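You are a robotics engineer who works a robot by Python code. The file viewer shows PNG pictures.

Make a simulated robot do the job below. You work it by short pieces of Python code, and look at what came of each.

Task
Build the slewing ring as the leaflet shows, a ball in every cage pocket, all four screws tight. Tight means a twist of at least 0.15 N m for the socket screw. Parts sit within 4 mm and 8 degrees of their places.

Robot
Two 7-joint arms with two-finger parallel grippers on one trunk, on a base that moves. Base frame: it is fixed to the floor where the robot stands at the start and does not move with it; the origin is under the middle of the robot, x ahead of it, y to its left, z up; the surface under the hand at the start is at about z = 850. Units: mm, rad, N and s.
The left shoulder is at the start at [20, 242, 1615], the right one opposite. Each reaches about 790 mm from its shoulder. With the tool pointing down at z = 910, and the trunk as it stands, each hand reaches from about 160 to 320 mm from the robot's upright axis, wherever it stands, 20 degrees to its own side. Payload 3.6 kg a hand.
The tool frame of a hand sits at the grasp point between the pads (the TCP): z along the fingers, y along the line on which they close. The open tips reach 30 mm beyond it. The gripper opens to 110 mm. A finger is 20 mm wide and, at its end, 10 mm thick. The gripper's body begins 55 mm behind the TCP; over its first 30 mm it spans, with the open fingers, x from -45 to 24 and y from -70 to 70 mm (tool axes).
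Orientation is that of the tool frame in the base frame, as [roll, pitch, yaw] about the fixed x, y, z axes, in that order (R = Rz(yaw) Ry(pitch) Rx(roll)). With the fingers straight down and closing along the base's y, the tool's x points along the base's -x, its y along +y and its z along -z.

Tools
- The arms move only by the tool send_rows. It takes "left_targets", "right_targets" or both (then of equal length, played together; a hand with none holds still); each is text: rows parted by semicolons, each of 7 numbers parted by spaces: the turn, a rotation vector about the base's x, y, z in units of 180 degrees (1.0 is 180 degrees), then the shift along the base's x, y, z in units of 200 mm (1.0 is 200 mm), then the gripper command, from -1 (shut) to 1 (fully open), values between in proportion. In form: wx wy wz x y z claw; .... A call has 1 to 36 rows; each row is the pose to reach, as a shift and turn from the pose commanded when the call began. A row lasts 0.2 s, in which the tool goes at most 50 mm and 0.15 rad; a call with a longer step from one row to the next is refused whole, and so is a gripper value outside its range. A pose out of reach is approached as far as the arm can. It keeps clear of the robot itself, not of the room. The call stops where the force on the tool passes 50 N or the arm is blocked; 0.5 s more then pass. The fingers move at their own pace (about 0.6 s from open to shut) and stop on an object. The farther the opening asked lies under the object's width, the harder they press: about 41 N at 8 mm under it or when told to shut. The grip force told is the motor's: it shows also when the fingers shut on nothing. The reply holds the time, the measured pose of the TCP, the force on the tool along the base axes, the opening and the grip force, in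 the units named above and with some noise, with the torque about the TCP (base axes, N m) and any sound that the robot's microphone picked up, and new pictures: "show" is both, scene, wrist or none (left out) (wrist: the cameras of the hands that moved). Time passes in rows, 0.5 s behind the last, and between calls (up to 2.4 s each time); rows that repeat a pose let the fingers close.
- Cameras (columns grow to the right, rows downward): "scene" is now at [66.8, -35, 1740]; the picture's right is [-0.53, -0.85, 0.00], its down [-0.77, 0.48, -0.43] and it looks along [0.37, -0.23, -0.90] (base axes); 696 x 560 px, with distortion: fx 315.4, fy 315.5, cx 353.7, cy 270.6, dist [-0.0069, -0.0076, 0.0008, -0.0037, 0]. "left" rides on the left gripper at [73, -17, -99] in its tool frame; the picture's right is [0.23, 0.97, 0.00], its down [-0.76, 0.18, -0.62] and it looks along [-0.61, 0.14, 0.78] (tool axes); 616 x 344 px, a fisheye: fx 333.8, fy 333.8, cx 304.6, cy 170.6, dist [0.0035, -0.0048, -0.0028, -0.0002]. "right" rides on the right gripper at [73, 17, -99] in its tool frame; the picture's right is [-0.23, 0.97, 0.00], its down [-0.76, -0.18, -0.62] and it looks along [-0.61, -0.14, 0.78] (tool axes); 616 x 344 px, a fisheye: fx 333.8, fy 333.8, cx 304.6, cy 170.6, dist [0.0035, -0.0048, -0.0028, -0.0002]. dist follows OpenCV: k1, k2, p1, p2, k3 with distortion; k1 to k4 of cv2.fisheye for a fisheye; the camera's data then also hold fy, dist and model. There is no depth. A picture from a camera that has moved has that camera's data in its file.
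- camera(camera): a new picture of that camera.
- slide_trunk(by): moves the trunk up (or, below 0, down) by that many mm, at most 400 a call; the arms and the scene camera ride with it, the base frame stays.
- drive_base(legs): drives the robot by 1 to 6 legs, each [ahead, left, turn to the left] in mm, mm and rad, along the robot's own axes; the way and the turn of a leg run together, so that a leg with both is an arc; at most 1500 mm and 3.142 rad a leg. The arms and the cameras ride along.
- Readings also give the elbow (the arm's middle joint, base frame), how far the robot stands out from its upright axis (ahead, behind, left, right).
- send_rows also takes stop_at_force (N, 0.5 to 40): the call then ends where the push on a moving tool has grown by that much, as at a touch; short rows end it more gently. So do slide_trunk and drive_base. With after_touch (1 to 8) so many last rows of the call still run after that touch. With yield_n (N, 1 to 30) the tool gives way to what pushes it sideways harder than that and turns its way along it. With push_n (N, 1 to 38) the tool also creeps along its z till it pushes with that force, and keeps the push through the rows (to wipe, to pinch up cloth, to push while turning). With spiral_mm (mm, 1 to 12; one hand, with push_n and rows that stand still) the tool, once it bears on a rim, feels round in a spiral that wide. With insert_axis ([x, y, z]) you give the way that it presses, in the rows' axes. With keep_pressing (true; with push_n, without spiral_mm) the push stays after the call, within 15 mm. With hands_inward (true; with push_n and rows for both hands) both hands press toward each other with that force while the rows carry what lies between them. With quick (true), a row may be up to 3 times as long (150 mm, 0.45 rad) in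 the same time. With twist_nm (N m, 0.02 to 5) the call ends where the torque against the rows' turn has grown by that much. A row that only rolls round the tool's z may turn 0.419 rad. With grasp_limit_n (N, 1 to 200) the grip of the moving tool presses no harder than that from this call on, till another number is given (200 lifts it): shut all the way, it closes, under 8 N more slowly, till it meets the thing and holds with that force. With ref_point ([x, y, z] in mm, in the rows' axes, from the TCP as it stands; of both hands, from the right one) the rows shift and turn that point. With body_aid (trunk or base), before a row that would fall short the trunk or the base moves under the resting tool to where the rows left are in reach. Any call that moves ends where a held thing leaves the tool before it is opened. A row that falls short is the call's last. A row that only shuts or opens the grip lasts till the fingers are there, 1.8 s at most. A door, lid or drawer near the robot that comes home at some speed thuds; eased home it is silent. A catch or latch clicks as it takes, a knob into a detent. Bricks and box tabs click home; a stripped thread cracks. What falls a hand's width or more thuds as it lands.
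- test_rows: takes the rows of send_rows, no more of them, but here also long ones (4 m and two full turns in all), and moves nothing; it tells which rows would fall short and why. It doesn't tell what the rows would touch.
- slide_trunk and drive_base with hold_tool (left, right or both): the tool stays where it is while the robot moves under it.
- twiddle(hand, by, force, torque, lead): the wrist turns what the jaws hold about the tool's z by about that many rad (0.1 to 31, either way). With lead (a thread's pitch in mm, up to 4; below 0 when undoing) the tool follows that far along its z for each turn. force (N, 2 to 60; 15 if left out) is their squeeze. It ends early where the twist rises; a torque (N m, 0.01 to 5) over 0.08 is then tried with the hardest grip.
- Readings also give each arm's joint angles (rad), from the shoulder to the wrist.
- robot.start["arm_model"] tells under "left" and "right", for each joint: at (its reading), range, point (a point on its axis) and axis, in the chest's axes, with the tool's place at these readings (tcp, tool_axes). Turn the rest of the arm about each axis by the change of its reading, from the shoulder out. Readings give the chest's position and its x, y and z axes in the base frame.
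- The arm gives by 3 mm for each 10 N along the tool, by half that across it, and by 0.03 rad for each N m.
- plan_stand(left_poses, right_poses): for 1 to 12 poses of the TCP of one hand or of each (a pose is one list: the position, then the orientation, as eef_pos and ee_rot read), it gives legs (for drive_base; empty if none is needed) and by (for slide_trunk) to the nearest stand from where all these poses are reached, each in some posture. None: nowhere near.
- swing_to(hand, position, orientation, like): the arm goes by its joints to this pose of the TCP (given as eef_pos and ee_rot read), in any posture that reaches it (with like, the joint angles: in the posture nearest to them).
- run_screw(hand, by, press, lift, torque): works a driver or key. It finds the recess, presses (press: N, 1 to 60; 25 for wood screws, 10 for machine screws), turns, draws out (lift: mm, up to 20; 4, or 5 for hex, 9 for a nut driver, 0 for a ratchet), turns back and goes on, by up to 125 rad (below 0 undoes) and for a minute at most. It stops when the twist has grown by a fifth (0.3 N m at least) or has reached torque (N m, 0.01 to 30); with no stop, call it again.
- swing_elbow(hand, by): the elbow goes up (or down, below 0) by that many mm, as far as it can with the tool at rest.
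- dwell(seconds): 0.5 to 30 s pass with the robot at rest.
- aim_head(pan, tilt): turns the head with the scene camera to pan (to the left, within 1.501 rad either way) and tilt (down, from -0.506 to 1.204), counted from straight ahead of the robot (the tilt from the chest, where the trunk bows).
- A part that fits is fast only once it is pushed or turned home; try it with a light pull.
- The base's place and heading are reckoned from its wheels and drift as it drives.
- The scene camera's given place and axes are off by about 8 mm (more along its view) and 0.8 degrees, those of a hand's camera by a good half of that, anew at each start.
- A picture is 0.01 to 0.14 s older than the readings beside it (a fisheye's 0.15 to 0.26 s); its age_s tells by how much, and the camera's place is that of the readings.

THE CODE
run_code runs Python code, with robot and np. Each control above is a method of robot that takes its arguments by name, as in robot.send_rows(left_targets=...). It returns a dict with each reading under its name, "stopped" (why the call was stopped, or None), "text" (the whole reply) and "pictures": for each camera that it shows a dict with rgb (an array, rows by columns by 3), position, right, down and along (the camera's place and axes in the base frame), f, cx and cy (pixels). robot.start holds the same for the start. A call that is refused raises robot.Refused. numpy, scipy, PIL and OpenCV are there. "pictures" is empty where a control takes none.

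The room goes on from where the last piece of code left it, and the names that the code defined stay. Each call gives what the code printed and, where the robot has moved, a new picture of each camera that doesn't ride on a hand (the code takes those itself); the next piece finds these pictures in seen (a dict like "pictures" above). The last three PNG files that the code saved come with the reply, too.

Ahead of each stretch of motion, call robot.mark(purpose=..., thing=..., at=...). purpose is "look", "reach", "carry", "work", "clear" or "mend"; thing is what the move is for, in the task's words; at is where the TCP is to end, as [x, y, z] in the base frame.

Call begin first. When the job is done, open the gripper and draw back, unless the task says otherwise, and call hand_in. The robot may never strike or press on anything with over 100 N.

Request:
begin()

```text
The code runs in /workdir/runs/start0.
clock: 0.0
left_eef_pos: [347.0, 2.7, 1192.5]
left_ee_rot: [3.14, -0.002, 3.141]
left_wrist_force: [0.4, 0.2, 0.2]
left_moment: [0.01, -0.02, 0.0]
left_finger_gap: 110.1
left_grasp_force: 0.0
left_joint angles: [0.681, 0.159, -1.218, 1.562, 1.377, -2.051, 1.883]
left_elbow: [225.5, 263.8, 1377.7]
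right_eef_pos: [368.9, -298.6, 1125.3]
right_ee_rot: [-3.141, 0.001, -3.14]
right_wrist_force: [-0.2, 0.6, 0.1]
right_moment: [-0.02, -0.02, -0.04]
right_finger_gap: 109.9
right_grasp_force: 0.0
right_joint angles: [0.14, -0.103, 0.291, 1.588, 2.293, 2.089, 2.136]
right_elbow: [89.5, -216.4, 1311.1]
trunk travel left (down, up): [-728.0, 35.0]
robot x, y, heading: [-1.8, -0.2, 0.001]
stands out: [428.0, 280.0, 330.0, 368.0]
chest position: [1.1, 0.7, 1614.3]
chest axes: [[1.0, 0.0, -0.0007], [0.0, 1.0, 0.0001], [0.0007, -0.0001, 1.0]]
head pan, tilt: [-0.555, 1.122]
at 0 s; pictures: scene
```

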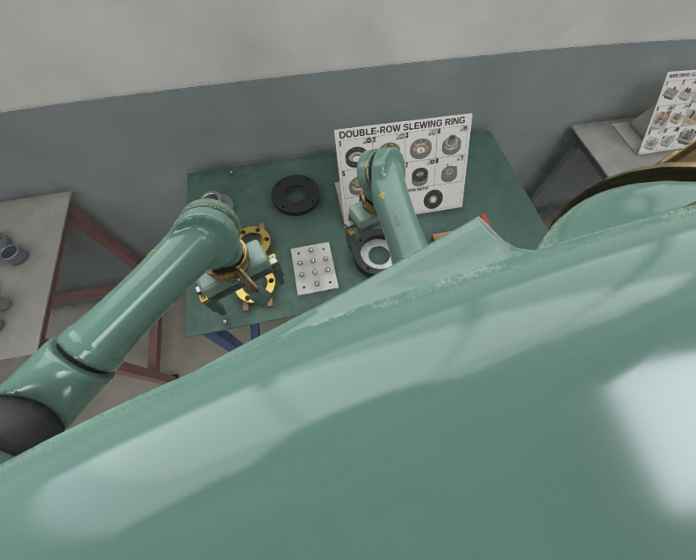

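```python
from PIL import Image
import cv2, json
print(robot.start.keys())
print(robot.start['arm_model'])
def save(p,name,scale=2):
    im=Image.fromarray(p['rgb'].astype(np.uint8))
    if scale!=1: im=im.resize((int(im.width*scale),int(im.height*scale)),Image.LANCZOS)
    im.save(name)
P={}
for c in ['scene','left','right']:
    r=robot.camera(camera=c)
    P[c]=r['pictures'][c]
    print({k:v for k,v in P[c].items() if k!='rgb'})
    save(P[c],c+'.png',2)
```

```text
dict_keys(['stopped', 'text', 'clock', 'left_eef_pos', 'left_ee_rot', 'left_wrist_force', 'left_moment', 'left_finger_gap', 'left_grasp_force', 'left_joint angles', 'left_elbow', 'right_eef_pos', 'right_ee_rot', 'right_wrist_force', 'right_moment', 'right_finger_gap', 'right_grasp_force', 'right_joint angles', 'right_elbow', 'trunk travel left (down, up)', 'robot x, y, heading', 'stands out', 'chest position', 'chest axes', 'head pan, tilt', 'pictures', 'arm_model'])
{'left': {'at': [0.67998, 0.15882, -1.21789, 1.56224, 1.37794, -2.05076, 1.88304], 'range': [[-1.15192, 2.96706], [-0.40143, 2.56563], [-2.56563, 2.56563], [0.03491, 2.51327], [-2.86234, 2.86234], [-2.86234, 2.86234], [-3.00197, 3.00197]], 'point': [[19.5, 173.8, 0.2], [19.5, 241.8, 0.2], [77.6, 256.6, -71.6], [223.8, 264.1, -236.3], [275.7, 183.7, -249.9], [347.6, 2.5, -231.2], [347.6, 2.5, -286.2]], 'axis': [[0.0, -1.0, 0.0001], [0.7774, 0.0, 0.629], [-0.6211, -0.1581, 0.7676], [-0.6951, -0.3413, -0.6328], [-0.3673, 0.9252, -0.0956], [-0.8243, 0.265, 0.5002], [-0.0001, -0.0006, 1.0]], 'slides': [False, False, False, False, False, False, False], 'tcp': [347.7, 2.6, -421.2], 'tool_axes': [[-1.0, -0.0007, -0.0001], [-0.0007, 1.0, 0.0006], [0.0001, 0.0006, -1.0]]}, 'right': {'at': [0.13945, -0.10263, 0.29164, 1.5886, 2.29284, 2.08864, 2.13681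], 'range': [[-1.15192, 2.96706], [-0.40143, 2.56563], [-2.56563, 2.56563], [0.03491, 2.51327], [-2.86234, 2.86234], [-2.86234, 2.86234], [-3.00197, 3.00197]], 'point': [[19.5, -173.6, 0.3], [19.5, -241.6, 0.3], [32.5, -232.0, -91.9], [90.5, -218.0, -304.0], [182.6, -241.7, -321.5], [368.6, -298.1, -297.6], [368.6, -298.0, -352.6]], 'axis': [[0.0, -1.0, 0.0001], [-0.9903, 0.0, -0.1393], [0.1385, 0.1024, -0.9851], [-0.2711, -0.9527, -0.1372], [0.9499, -0.2878, 0.1218], [0.7313, 0.4645, -0.4994], [0.0009, 0.0002, -1.0]], 'slides': [False, False, False, False, False, False, False], 'tcp': [368.8, -298.0, -487.6], 'tool_axes': [[-1.0, 0.0, -0.0009], [0.0, 1.0, 0.0002], [0.0009, 0.0002, -1.0]]}}
{'position': array([  66.8,  -35. , 1740. ]), 'right': array([-5.275e-01, -8.496e-01,  1.000e-04]), 'down': array([-0.766 ,  0.4755, -0.4326]), 'along': array([ 0.3675, -0.2283, -0.9016]), 'f': 315.4, 'cx': 353.7, 'cy': 270.6, 'fy': 315.5, 'dist': array([-0.0069, -0.0076,  0.0008, -0.0037,  0.    ]), 'model': 'radial', 'age_s': 0.04}
{'position': array([ 276.3,  -15.3, 1292.1]), 'right': array([-2.284e-01,  9.736e-01,  2.000e-04]), 'down': array([0.7615, 0.1786, 0.623 ]), 'along': array([ 0.6065,  0.1425, -0.7822]), 'f': 333.8, 'cx': 304.6, 'cy': 170.6, 'fy': 333.8, 'dist': array([ 0.0035, -0.0048, -0.0028, -0.0002]), 'model': 'fisheye', 'age_s': 0.182}
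{'position': array([ 298.3, -280.9, 1225.8]), 'right': array([ 2.271e-01,  9.738e-01, -2.000e-04]), 'down': array([ 0.762 , -0.1776,  0.6227]), 'along': array([ 0.6064, -0.1415, -0.7825]), 'f': 333.8, 'cx': 304.6, 'cy': 170.6, 'fy': 333.8, 'dist': array([ 0.0035, -0.0048, -0.0028, -0.0002]), 'model': 'fisheye', 'age_s': 0.219}
at 0 s; pictures: scene.png, left.png, right.png
```

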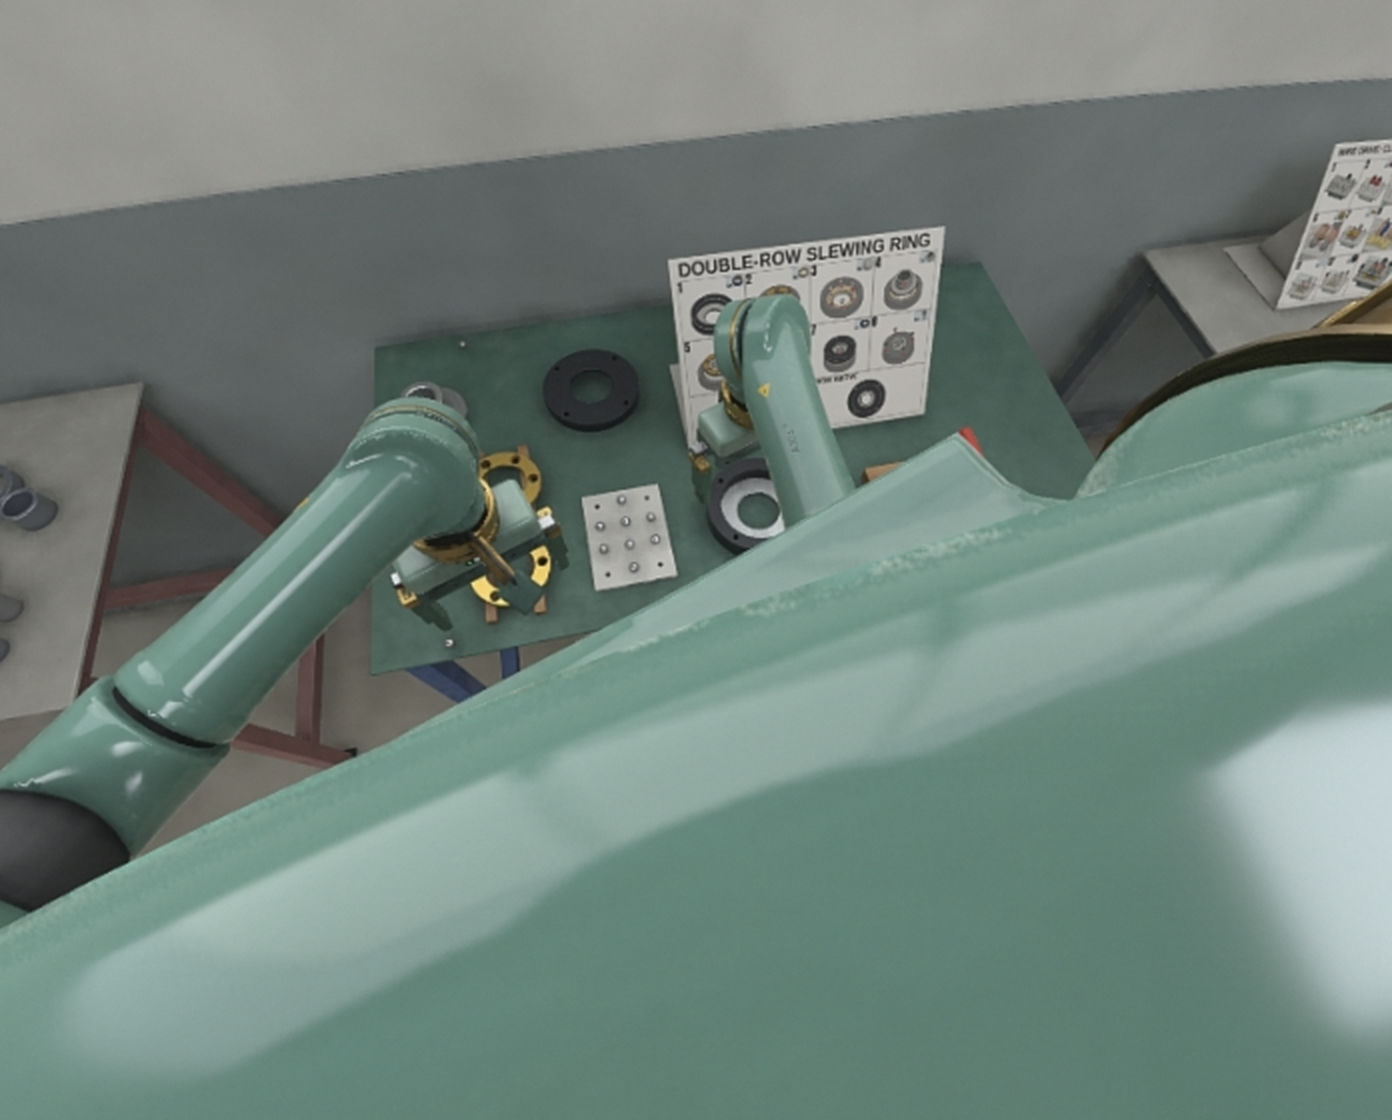

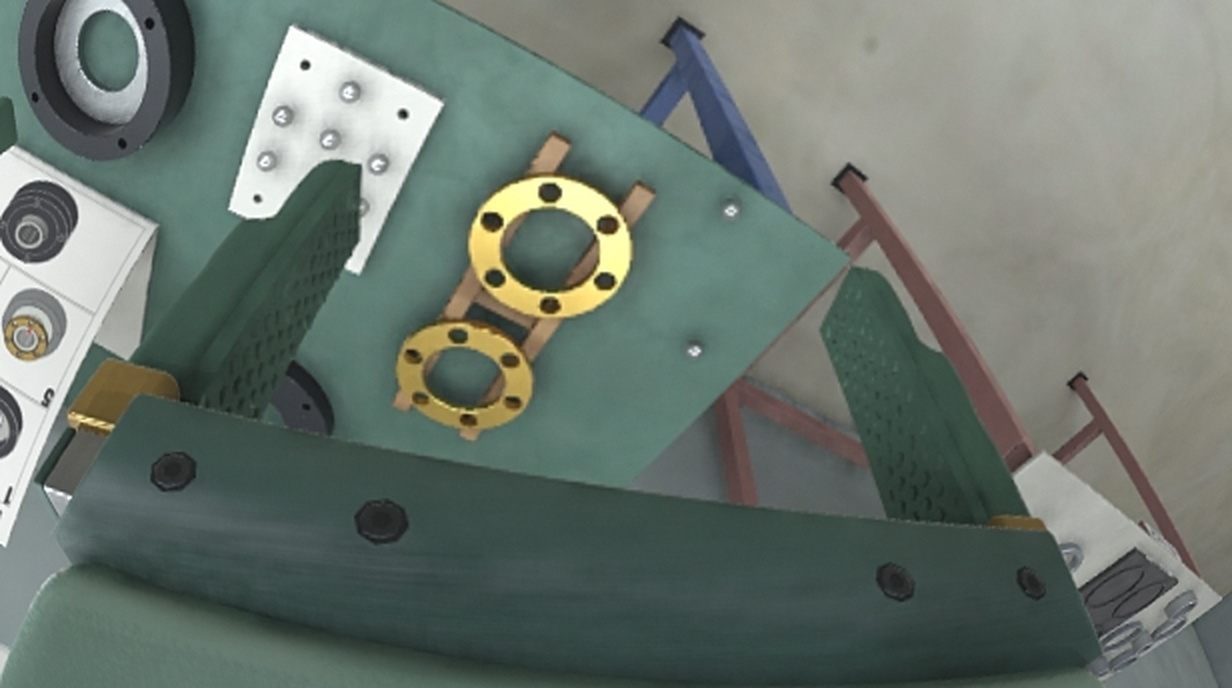

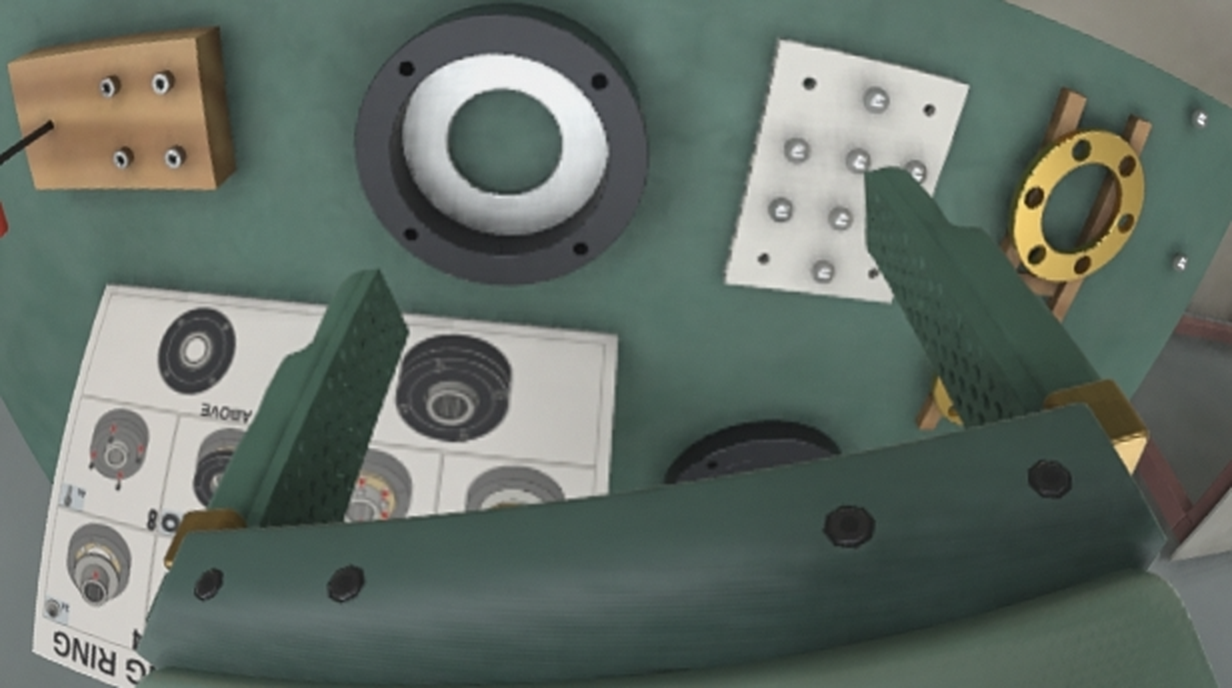

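```python
from scipy.spatial.transform import Rotation as Rot
def ray(p,u,v):
    K=np.array([[p['f'],0,p['cx']],[0,p.get('fy',p['f']),p['cy']],[0,0,1.]])
    pts=np.array([[[u,v]]],float)
    if p['model']=='fisheye':
        x=(u-p['cx'])/p['f']; y=(v-p['cy'])/p['fy']
        td=np.hypot(x,y); th=td; k=p['dist']
        for _ in range(20):
            th=td/(1+k[0]*th**2+k[1]*th**4+k[2]*th**6+k[3]*th**8)
        s=np.sin(th)/td if td>1e-9 else 1
        d=np.array([x*s,y*s,np.cos(th)])
    else:
        n=cv2.undistortPoints(pts,K,np.array(p['dist'],float))[0,0]
        d=np.array([n[0],n[1],1.]); d/=np.linalg.norm(d)
    return d[0]*p['right']+d[1]*p['down']+d[2]*p['along']
def hit(p,u,v,z):
    d=ray(p,u,v); t=(z-p['position'][2])/d[2]
    return p['position']+t*d
def proj(p,X):
    X=np.atleast_2d(np.array(X,float))-p['position']
    c=np.stack([X@p['right'],X@p['down'],X@p['along']],1)
    k=p['dist']
    if p['model']=='fisheye':
        r=np.hypot(c[:,0],c[:,1]); th=np.arctan2(r,c[:,2])
        td=th*(1+k[0]*th**2+k[1]*th**4+k[2]*th**6+k[3]*th**8)
        s=td/np.maximum(r,1e-9)
        return np.stack([p['cx']+p['f']*c[:,0]*s,p['cy']+p['fy']*c[:,1]*s],1)
    x=c[:,0]/c[:,2]; y=c[:,1]/c[:,2]; r2=x*x+y*y
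    f=1+k[0]*r2+k[1]*r2**2+k[4]*r2**3
    xd=x*f+2*k[2]*x*y+k[3]*(r2+2*x*x); yd=y*f+k[2]*(r2+2*y*y)+2*k[3]*x*y
    return np.stack([p['cx']+p['f']*xd,p['cy']+p['fy']*yd],1)
def tri(obs):
    A=np.zeros((3,3));b=np.zeros(3)
    for p,u,v in obs:
        d=ray(p,u,v);M=np.eye(3)-np.outer(d,d);A+=M;b+=M@p['position']
    X=np.linalg.solve(A,b)
    return X,[np.round(proj(p,X)[0]-[u,v],1) for p,u,v in obs]
def crop(p,box,name,s=6,rot=0):
    im=Image.fromarray(p['rgb'].astype(np.uint8)).crop(box)
    im=im.resize((im.width*s,im.height*s),Image.BICUBIC)
    if rot: im=im.rotate(rot,expand=True)
    im.save(name)
def ortho(p,cx,cy,z,w,h,res=0.5,name=None,grid=0):
    # top view: up = +x, left = +y
    us=np.arange(int(w/res)); vs=np.arange(int(h/res))
    U,V=np.meshgrid(us,vs)
    X=cx+h/2-V*res; Y=cy+w/2-U*res
    uv=proj(p,np.stack([X.ravel(),Y.ravel(),np.full(X.size,z)],1)).astype(np.float32)
    im=cv2.remap(p['rgb'].astype(np.uint8),uv[:,0].reshape(X.shape),uv[:,1].reshape(X.shape),cv2.INTER_CUBIC)
    if grid:
        im=im.copy()
        for x in np.arange(np.ceil((cx-h/2)/grid)*grid,cx+h/2,grid):
            v=int(round((cx+h/2-x)/res)); cv2.line(im,(0,v),(12,v),(255,0,0),1); cv2.putText(im,str(int(x)),(14,v+4),0,0.4,(255,255,0),1)
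            for y in np.arange(np.ceil((cy-w/2)/grid)*grid,cy+w/2,grid):
                u=int(round((cy+w/2-y)/res)); cv2.drawMarker(im,(u,v),(255,0,0),cv2.MARKER_CROSS,5,1)
        for y in np.arange(np.ceil((cy-w/2)/grid)*grid,cy+w/2,grid):
            u=int(round((cy+w/2-y)/res)); cv2.putText(im,str(int(y)),(u-14,12),0,0.4,(255,255,0),1)
    if name: Image.fromarray(im).save(name)
    return im
P0=dict(P)
crop(P['scene'],(325,105,485,235),'a.png',8)
ortho(P['scene'],450,-200,850,1000,700,0.8,'b.png',50)
ortho(P['right'],450,-200,850,1000,700,0.8,'c.png',50)
```

```text
at 0 s; pictures: a.png, b.png, c.png
```

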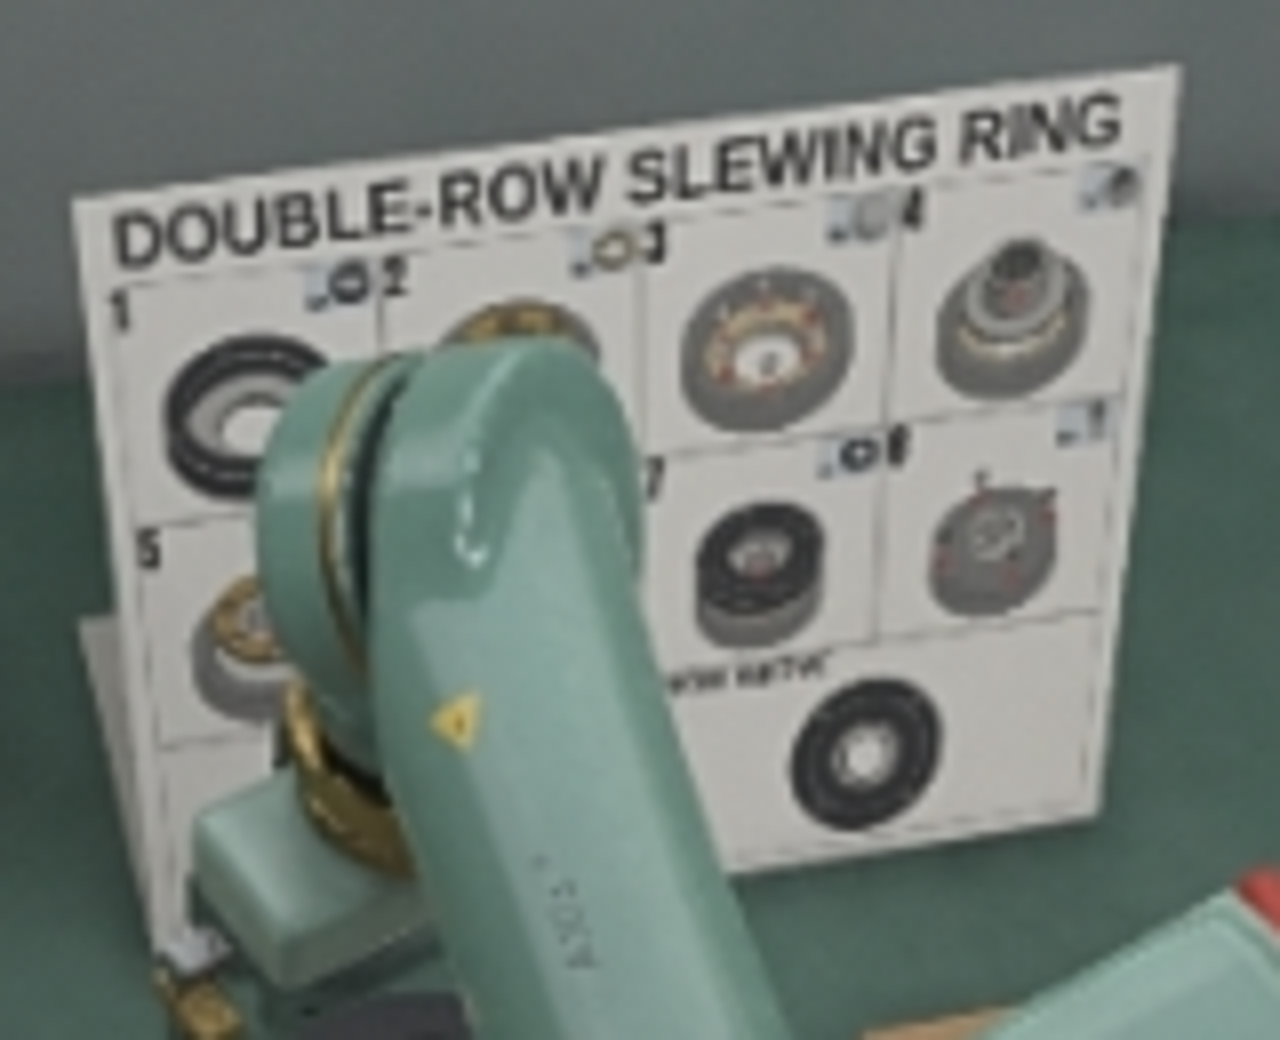

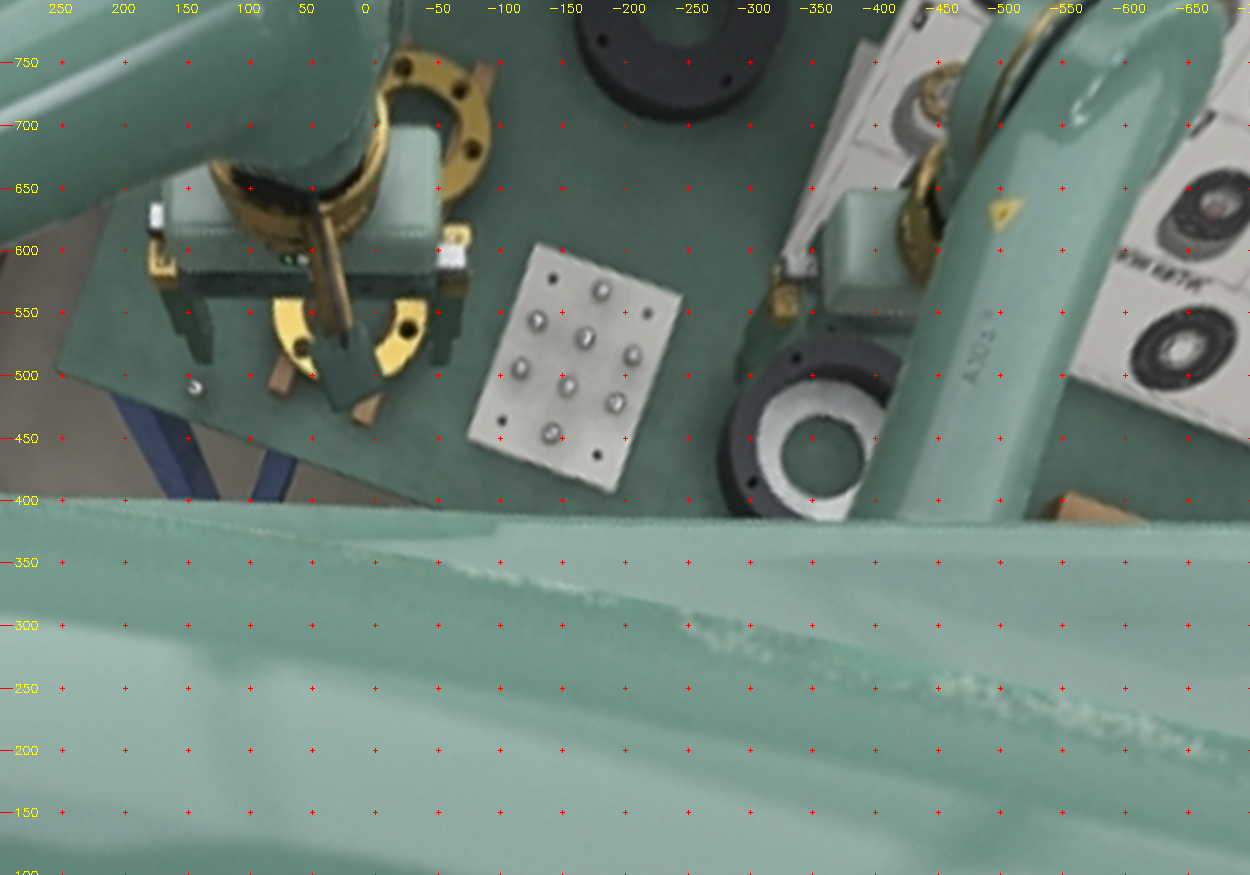

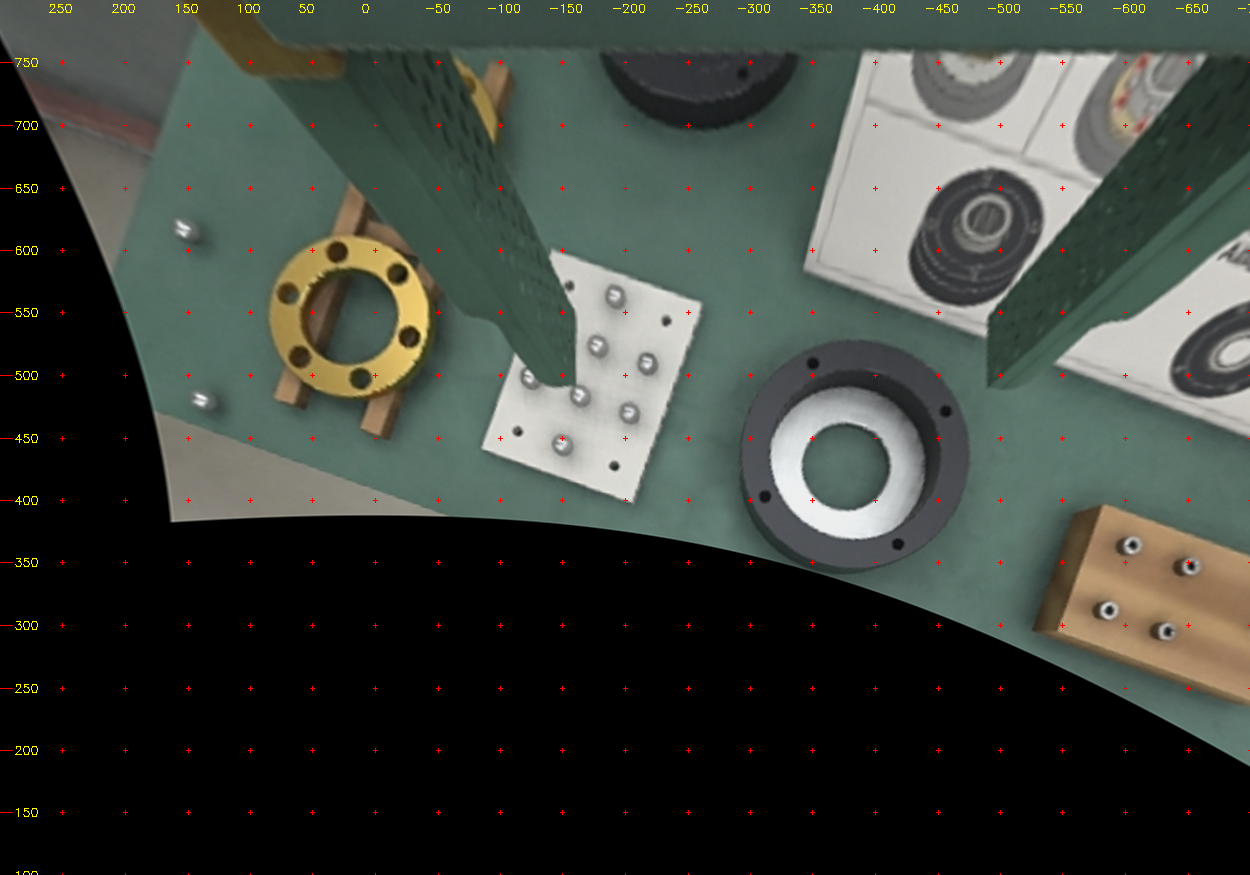

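```python
ortho(P['scene'],650,-300,850,1400,1000,1.0,'b.png',100)
ortho(P['left'],650,-100,850,1000,800,0.8,'c.png',50)
crop(P['right'],(0,130,330,344),'a.png',4,180)
```

```text
at 0 s; pictures: b.png, c.png, a.png
```

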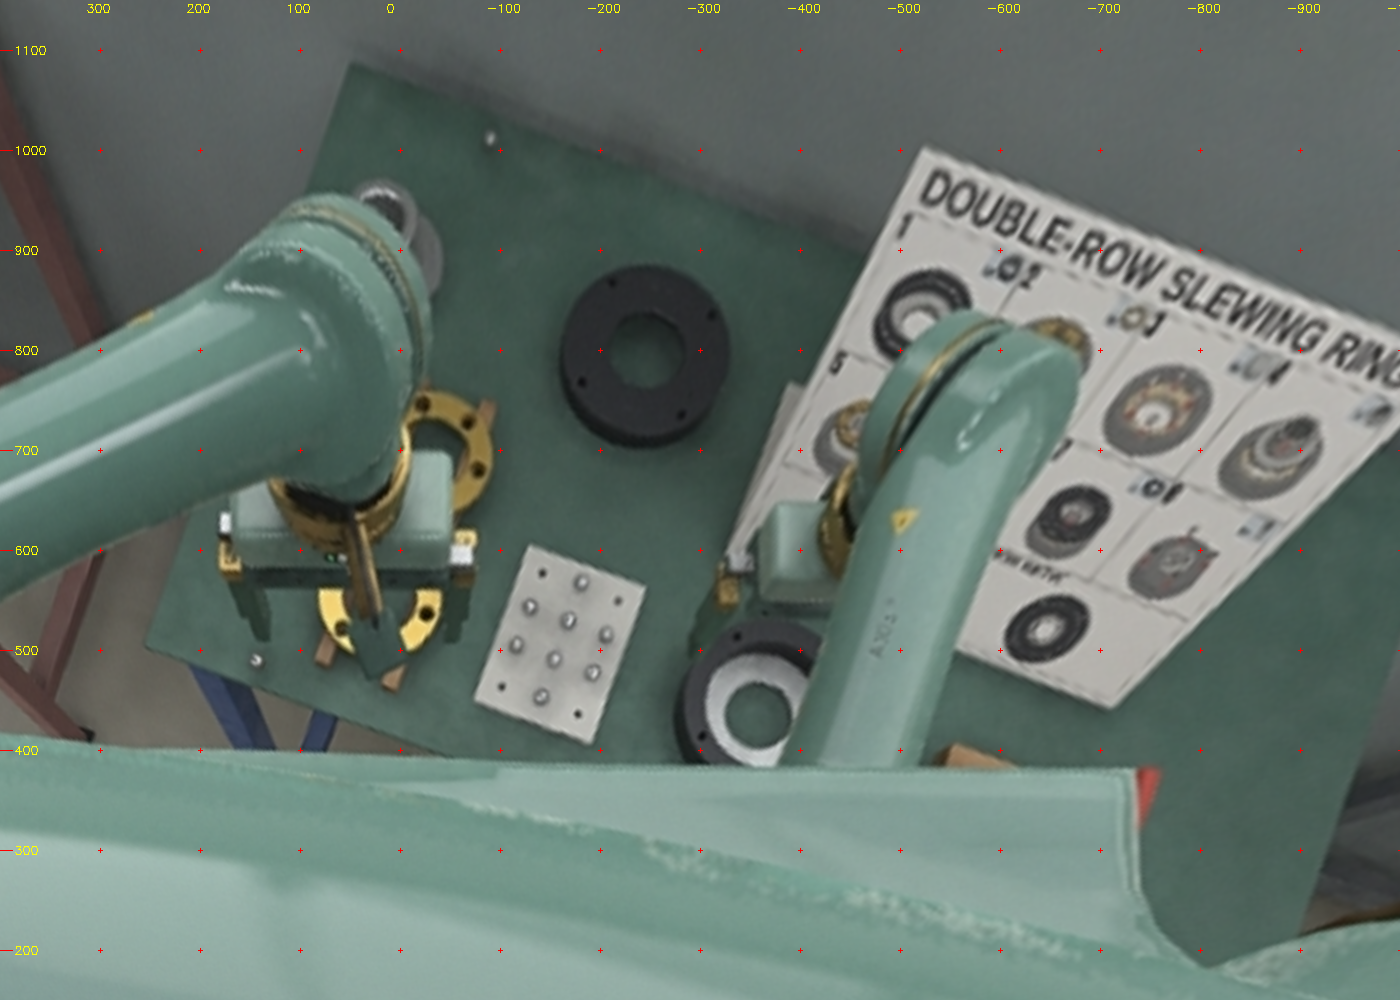

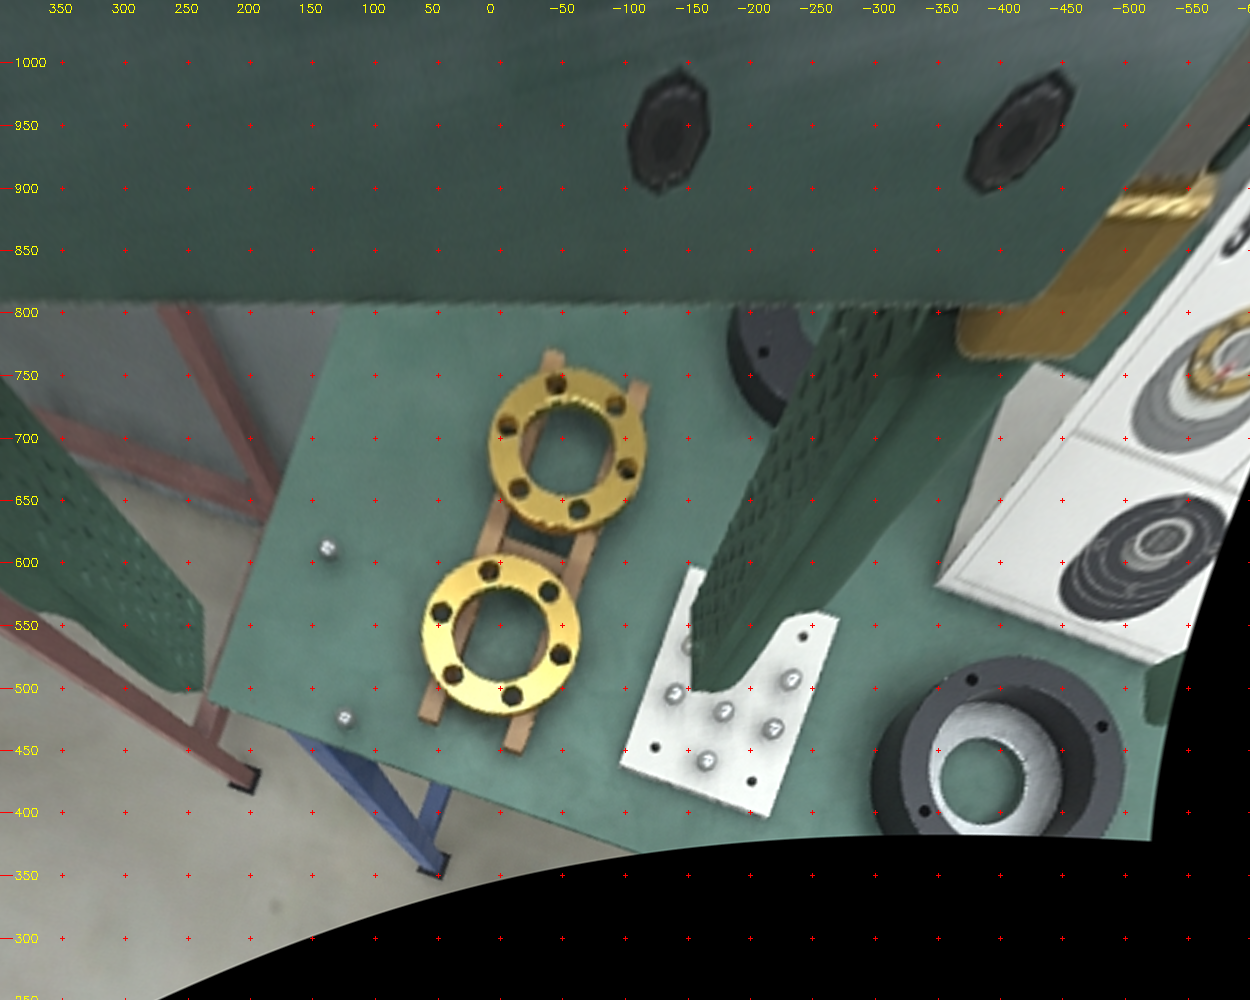

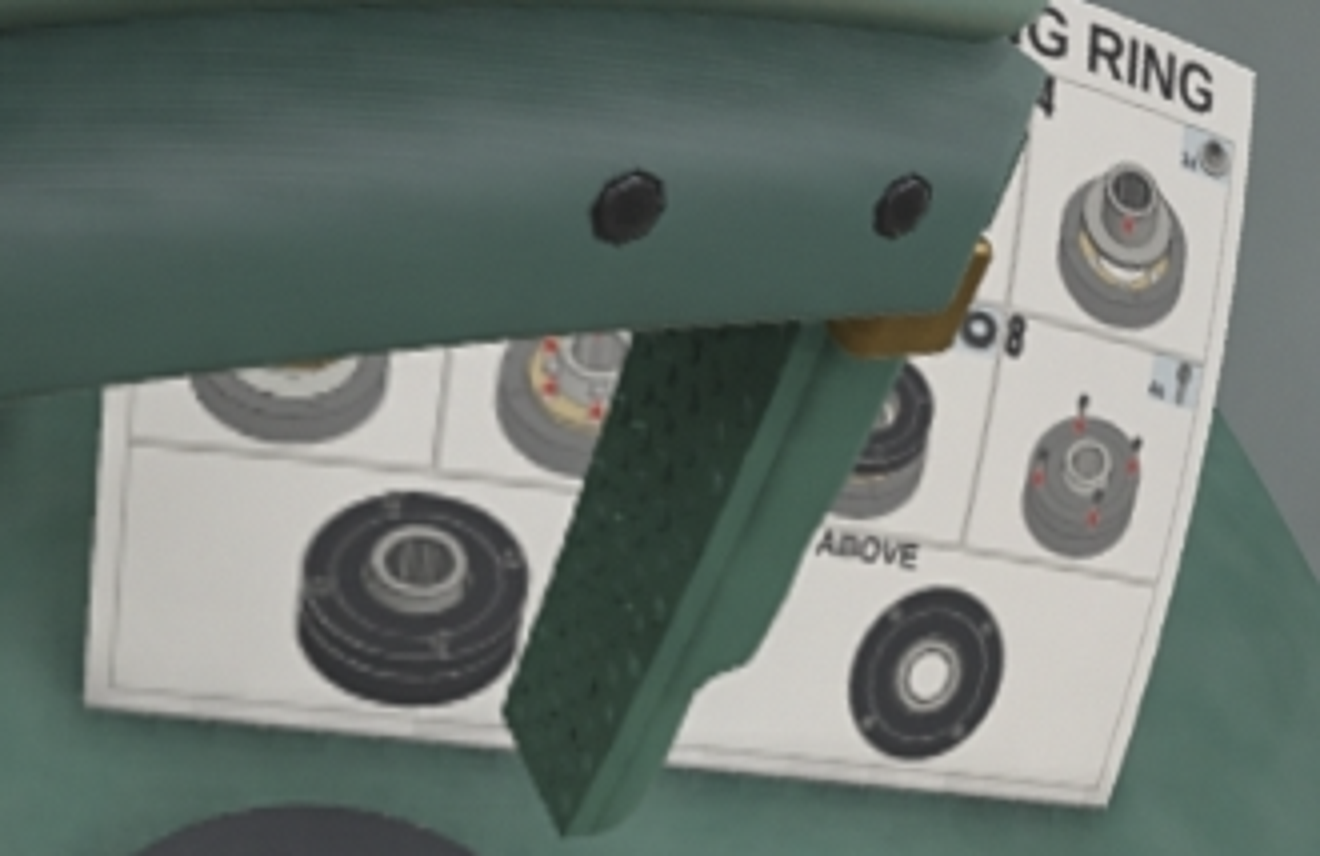

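```python
TH=np.radians(-20)
def T2B(x,y): return np.array([x*np.cos(TH)-y*np.sin(TH), x*np.sin(TH)+y*np.cos(TH)])
def B2T(x,y): return np.array([x*np.cos(TH)+y*np.sin(TH), -x*np.sin(TH)+y*np.cos(TH)])
def pose(x,y,z,yaw=TH): return [float(x),float(y),float(z),np.pi,0,float(np.pi+yaw)]
def ps(L=None,R=None):
    try:
        kw={}
        if L: kw['left_poses']=L
        if R: kw['right_poses']=R
        r=robot.plan_stand(**kw); print(r['text'])
    except Exception as e: print('ERR',e)
H=pose(428,-375,890); H2=pose(428,-375,1050)
ps([pose(538,0,880),pose(685,-50,880),H,pose(500,-170,880)],[H,H2,pose(320,-620,920),pose(290,-690,1020),pose(500,-170,880)])
ps([pose(538,0,880),pose(685,-50,880),H,pose(500,-170,880),pose(880,0,900),pose(785,-250,880)],[H,H2,pose(320,-620,920),pose(290,-690,1020),pose(500,-170,880)])
ps([pose(1008,-90,870)])
ps([pose(880,0,900)])
ps([pose(880,0,900),H])
ps([pose(1008,-90,870),H])
ps([pose(1008,-90,870)],[H])
```

```text
legs: [[75.0, -150.0, 0.0], [0.0, 0.0, -0.262]]
by: -500.0
legs: None
by: None
legs: [[225.0, -150.0, 0.0], [0.0, 0.0, -1.047]]
by: -400.0
legs: [[300.0, -75.0, 0.0], [0.0, 0.0, -0.262]]
by: -400.0
legs: [[225.0, -150.0, 0.0], [0.0, 0.0, -0.524]]
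by: -400.0
legs: [[225.0, -150.0, 0.0], [0.0, 0.0, -1.047]]
by: -400.0
legs: [[225.0, 75.0, 0.0], [0.0, 0.0, -1.047]]
by: -500.0
at 0 s; pictures: scene
```

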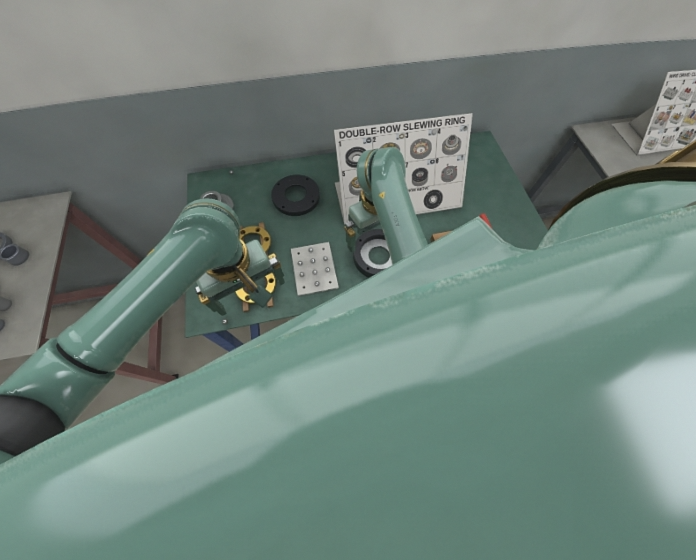

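```python
ps([pose(1400,-500,900)])
ps([pose(1200,-300,900)])
ps([pose(1100,-300,900)])
for xx in [700,750,800,850,900,950,1000,1050,1100,1150]:
    p=T2B(xx,242); print(xx,end=' '); ps([pose(p[0],p[1],870)])
```

```text
legs: None
by: None
legs: None
by: None
legs: None
by: None
700 legs: [[225.0, -225.0, 0.0]]
by: -400.0
750 legs: [[225.0, -150.0, 0.0], [0.0, 0.0, -0.262]]
by: -400.0
800 legs: [[300.0, -75.0, 0.0], [0.0, 0.0, -0.262]]
by: -400.0
850 legs: [[150.0, -75.0, 0.0], [0.0, 0.0, -1.047]]
by: -500.0
900 legs: [[225.0, -150.0, 0.0], [0.0, 0.0, -1.047]]
by: -400.0
950 legs: [[225.0, -150.0, 0.0], [0.0, 0.0, -1.047]]
by: -400.0
1000 legs: [[225.0, 0.0, 0.0], [0.0, 0.0, -1.571]]
by: -500.0
1050 legs: None
by: None
1100 legs: None
by: None
1150 legs: None
by: None
at 0 s; pictures: scene
```

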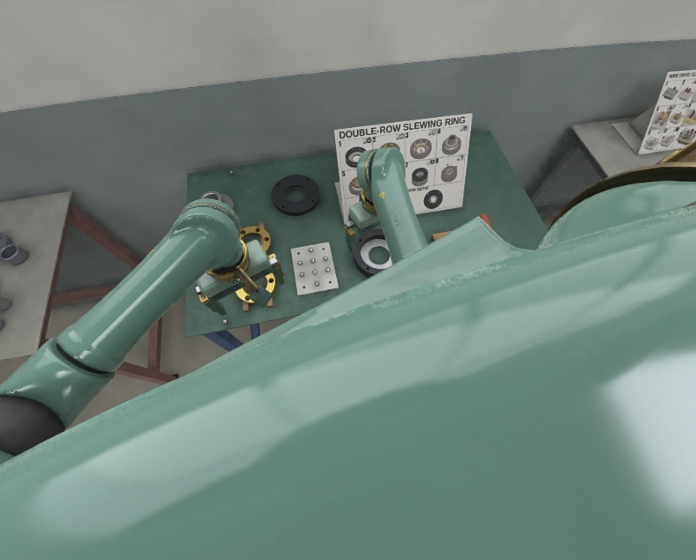

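```python
for xy in [(-1000,0),(-1300,0),(-1600,0),(-900,900),(0,1300),(0,-1300)]:
    print(xy,end=' '); ps([pose(xy[0],xy[1],870)])
AM=robot.start['arm_model']
def fk(hand,q,full=False):
    m=AM[hand]; R=np.eye(3); t=np.zeros(3); pts=[]; axs=[]
    for i in range(7):
        a=np.array(m['axis'][i]); a=a/np.linalg.norm(a); p=np.array(m['point'][i])
        pts.append(R@p+t); axs.append(R@a)
        Ri=Rot.from_rotvec(a*(q[i]-m['at'][i])).as_matrix()
        t=R@(p-Ri@p)+t; R=R@Ri
    pos=R@np.array(m['tcp'])+t; Rt=R@np.array(m['tool_axes']).T
    return (pos,Rt,np.array(pts),np.array(axs)) if full else (pos,Rt)
for h in ['left','right']:
    print(h,np.round(fk(h,np.zeros(7),True)[2]),np.round(fk(h,np.zeros(7),True)[3],2),np.round(fk(h,np.zeros(7))[0]))
print(robot.start['text'])
```

```text
(-1000, 0) legs: [[-675.0, -75.0, 0.0]]
by: -300.0
(-1300, 0) legs: [[-975.0, -75.0, 0.0]]
by: -300.0
(-1600, 0) legs: [[-1200.0, -150.0, 0.0], [0.0, 0.0, 0.262]]
by: -300.0
(-900, 900) legs: [[-600.0, 450.0, 0.0]]
by: -300.0
(0, 1300) legs: [[-75.0, 600.0, 0.0]]
by: -400.0
(0, -1300) legs: [[-300.0, -1125.0, 0.0]]
by: -500.0
left [[  20.  174.    0.]
 [  20.  242.    0.]
 [  20.  242.  -93.]
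 [  49.  242. -312.]
 [  20.  242. -404.]
 [  20.  242. -600.]
 [  20.  242. -655.]] [[ 0.   -1.    0.  ]
 [ 1.   -0.    0.  ]
 [-0.    0.    1.  ]
 [-0.   -1.    0.  ]
 [-0.   -0.    1.  ]
 [-0.   -0.87  0.5 ]
 [-0.   -0.    1.  ]] [  20.  242. -790.]
right [[  20. -174.    0.]
 [  19. -242.    0.]
 [  20. -242.  -93.]
 [  49. -242. -312.]
 [  20. -242. -404.]
 [  20. -242. -600.]
 [  20. -242. -655.]] [[ 0.   -1.    0.  ]
 [-1.    0.   -0.  ]
 [ 0.   -0.   -1.  ]
 [-0.   -1.    0.  ]
 [ 0.    0.   -1.  ]
 [ 0.   -0.87 -0.5 ]
 [ 0.    0.   -1.  ]] [  20. -242. -790.]
clock: 0.0
left_eef_pos: [347.0, 2.7, 1192.5]
left_ee_rot: [3.14, -0.002, 3.141]
left_wrist_force: [0.4, 0.2, 0.2]
left_moment: [0.01, -0.02, 0.0]
left_finger_gap: 110.1
left_grasp_force: 0.0
left_joint angles: [0.681, 0.159, -1.218, 1.562, 1.377, -2.051, 1.883]
left_elbow: [225.5, 263.8, 1377.7]
right_eef_pos: [368.9, -298.6, 1125.3]
right_ee_rot: [-3.141, 0.001, -3.14]
right_wrist_force: [-0.2, 0.6, 0.1]
right_moment: [-0.02, -0.02, -0.04]
right_finger_gap: 109.9
right_grasp_force: 0.0
right_joint angles: [0.14, -0.103, 0.291, 1.588, 2.293, 2.089, 2.136]
right_elbow: [89.5, -216.4, 1311.1]
trunk travel left (down, up): [-728.0, 35.0]
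robot x, y, heading: [-1.8, -0.2, 0.001]
stands out: [428.0, 280.0, 330.0, 368.0]
chest position: [1.1, 0.7, 1614.3]
chest axes: [[1.0, 0.0, -0.0007], [0.0, 1.0, 0.0001], [0.0007, -0.0001, 1.0]]
head pan, tilt: [-0.555, 1.122]
at 0 s; pictures: scene
```

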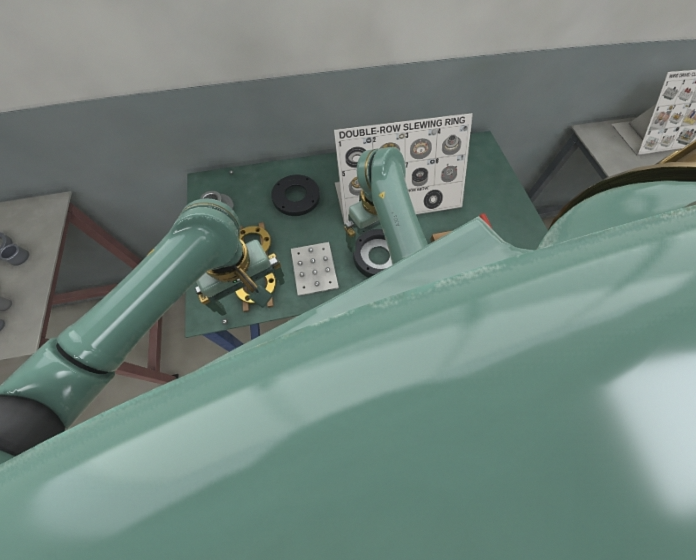

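```python
S,L,R_=P0['scene'],P0['left'],P0['right']
def show(n,obs):
    X,e=tri(obs); print(n,np.round(X,1),'T',np.round(B2T(*X[:2]),1),e); return X
show('leaf TR',[(S,472.5,113.3),(R_,16.3,325.5)])
show('leaf BR',[(S,462.7,207),(R_,53,142.7)])
show('leaf BL',[(L,79,113),(R_,309,167.5)])
show('ballA',[(L,365.5,105),(R_,600,59),(S,224.5,321.5)])
show('ballB',[(L,347.5,175),(R_,590,131.3)])
show('tray ball',[(L,175,45.5),(R_,438,49.7),(S,316.8,283.3)])
show('tray ball',[(L,133.5,80),(R_,390,104.7),(S,325.5,258.5)])
show('tray hole',[(L,152.5,32.5),(R_,404.5,41.7),(S,330,282.3)])
show('hous hole',[(L,75,11.5),(R_,299.7,40.5)])
show('hous hole',[(L,61,72),(R_,290.3,124.3)])
show('hous hole',[(L,17.3,48.7),(R_,205.7,117)])
show('cage1 hole',[(L,275,96),(R_,540.7,75)])
show('cage1 hole',[(L,245.7,111),(R_,517,98.5),(S,270,281)])
print(B2T(*hit(S,231,172,858)[:2]))
crop(S,(170,150,400,345),'a.png',6)
```

```text
leaf TR [ 557.4 -747.  1125.1] T [ 779.3 -511.3] [array([1.5, 1. ]), array([2.6, 2.4])]
leaf BR [ 413.9 -667.9  909.8] T [ 617.4 -486. ] [array([-0.1, -0.3]), array([-0. , -0.7])]
leaf BL [ 576.9 -339.7  860.6] T [ 658.3 -121.9] [array([-0.1,  0.2]), array([-0. , -0.3])]
ballA [480.5 134.9 851.9] T [405.4 291.1] [array([5.3, 4.4]), array([-0.8,  0.8]), array([3.6, 0.3])]
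ballB [602.5 134.4 864.7] T [520.2 332.4] [array([-0.2,  0.9]), array([-0.1, -1. ])]
tray ball [ 439.1 -150.8  867.1] T [464.2   8.5] [array([5.1, 3.7]), array([3.7, 0.8]), array([ 4.3, -0.3])]
tray ball [ 500.3 -215.3  867.4] T [543.8 -31.2] [array([4.5, 2.7]), array([ 4.2, -0.2]), array([ 4. , -0.8])]
tray hole [ 425.2 -188.   861.1] T [463.9 -31.3] [array([4.9, 2.8]), array([4.7, 0.2]), array([ 4.2, -0.9])]
hous hole [ 390.7 -307.9  891.6] T [ 472.5 -155.7] [array([-0.1,  0.6]), array([-0.2, -0.8])]
hous hole [ 485.6 -341.6  892.9] T [ 573.1 -155. ] [array([-0. ,  0.2]), array([-0. , -0.3])]
hous hole [ 451.2 -435.1  893.7] T [ 572.8 -254.5] [array([-0.1,  0.2]), array([-0. , -0.3])]
cage1 hole [481.7  -9.1 877.1] T [455.8 156.2] [array([-0.2,  1.1]), array([-0.2, -1.2])]
cage1 hole [522.3 -35.5 865.6] T [502.9 145.3] [array([7. , 3.5]), array([0.9, 0.6]), array([ 4.3, -0.7])]
[971.16121234 258.30709562]
at 0 s; pictures: a.png
```

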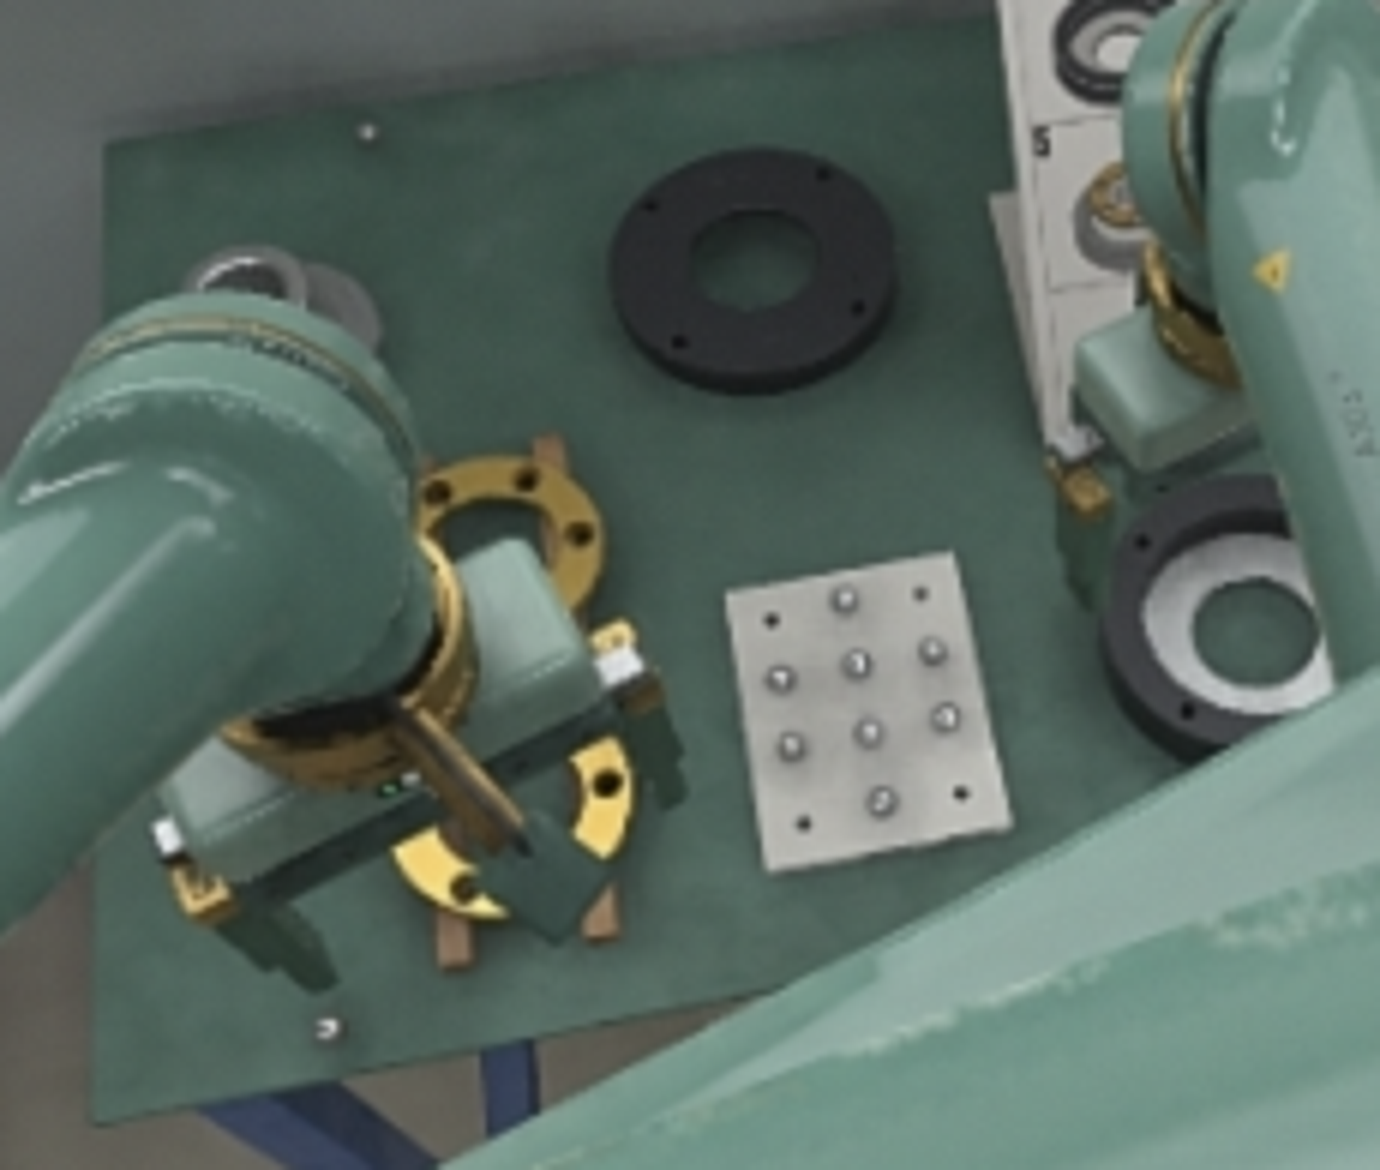

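```python
ortho(R_,421,-371,892,240,240,0.25,'a.png',20)
ortho(L,520,0,877,200,200,0.2,'b.png',20)
ortho(L,665,-50,877,200,200,0.2,'c.png',20)
```

```text
at 0 s; pictures: a.png, b.png, c.png
```

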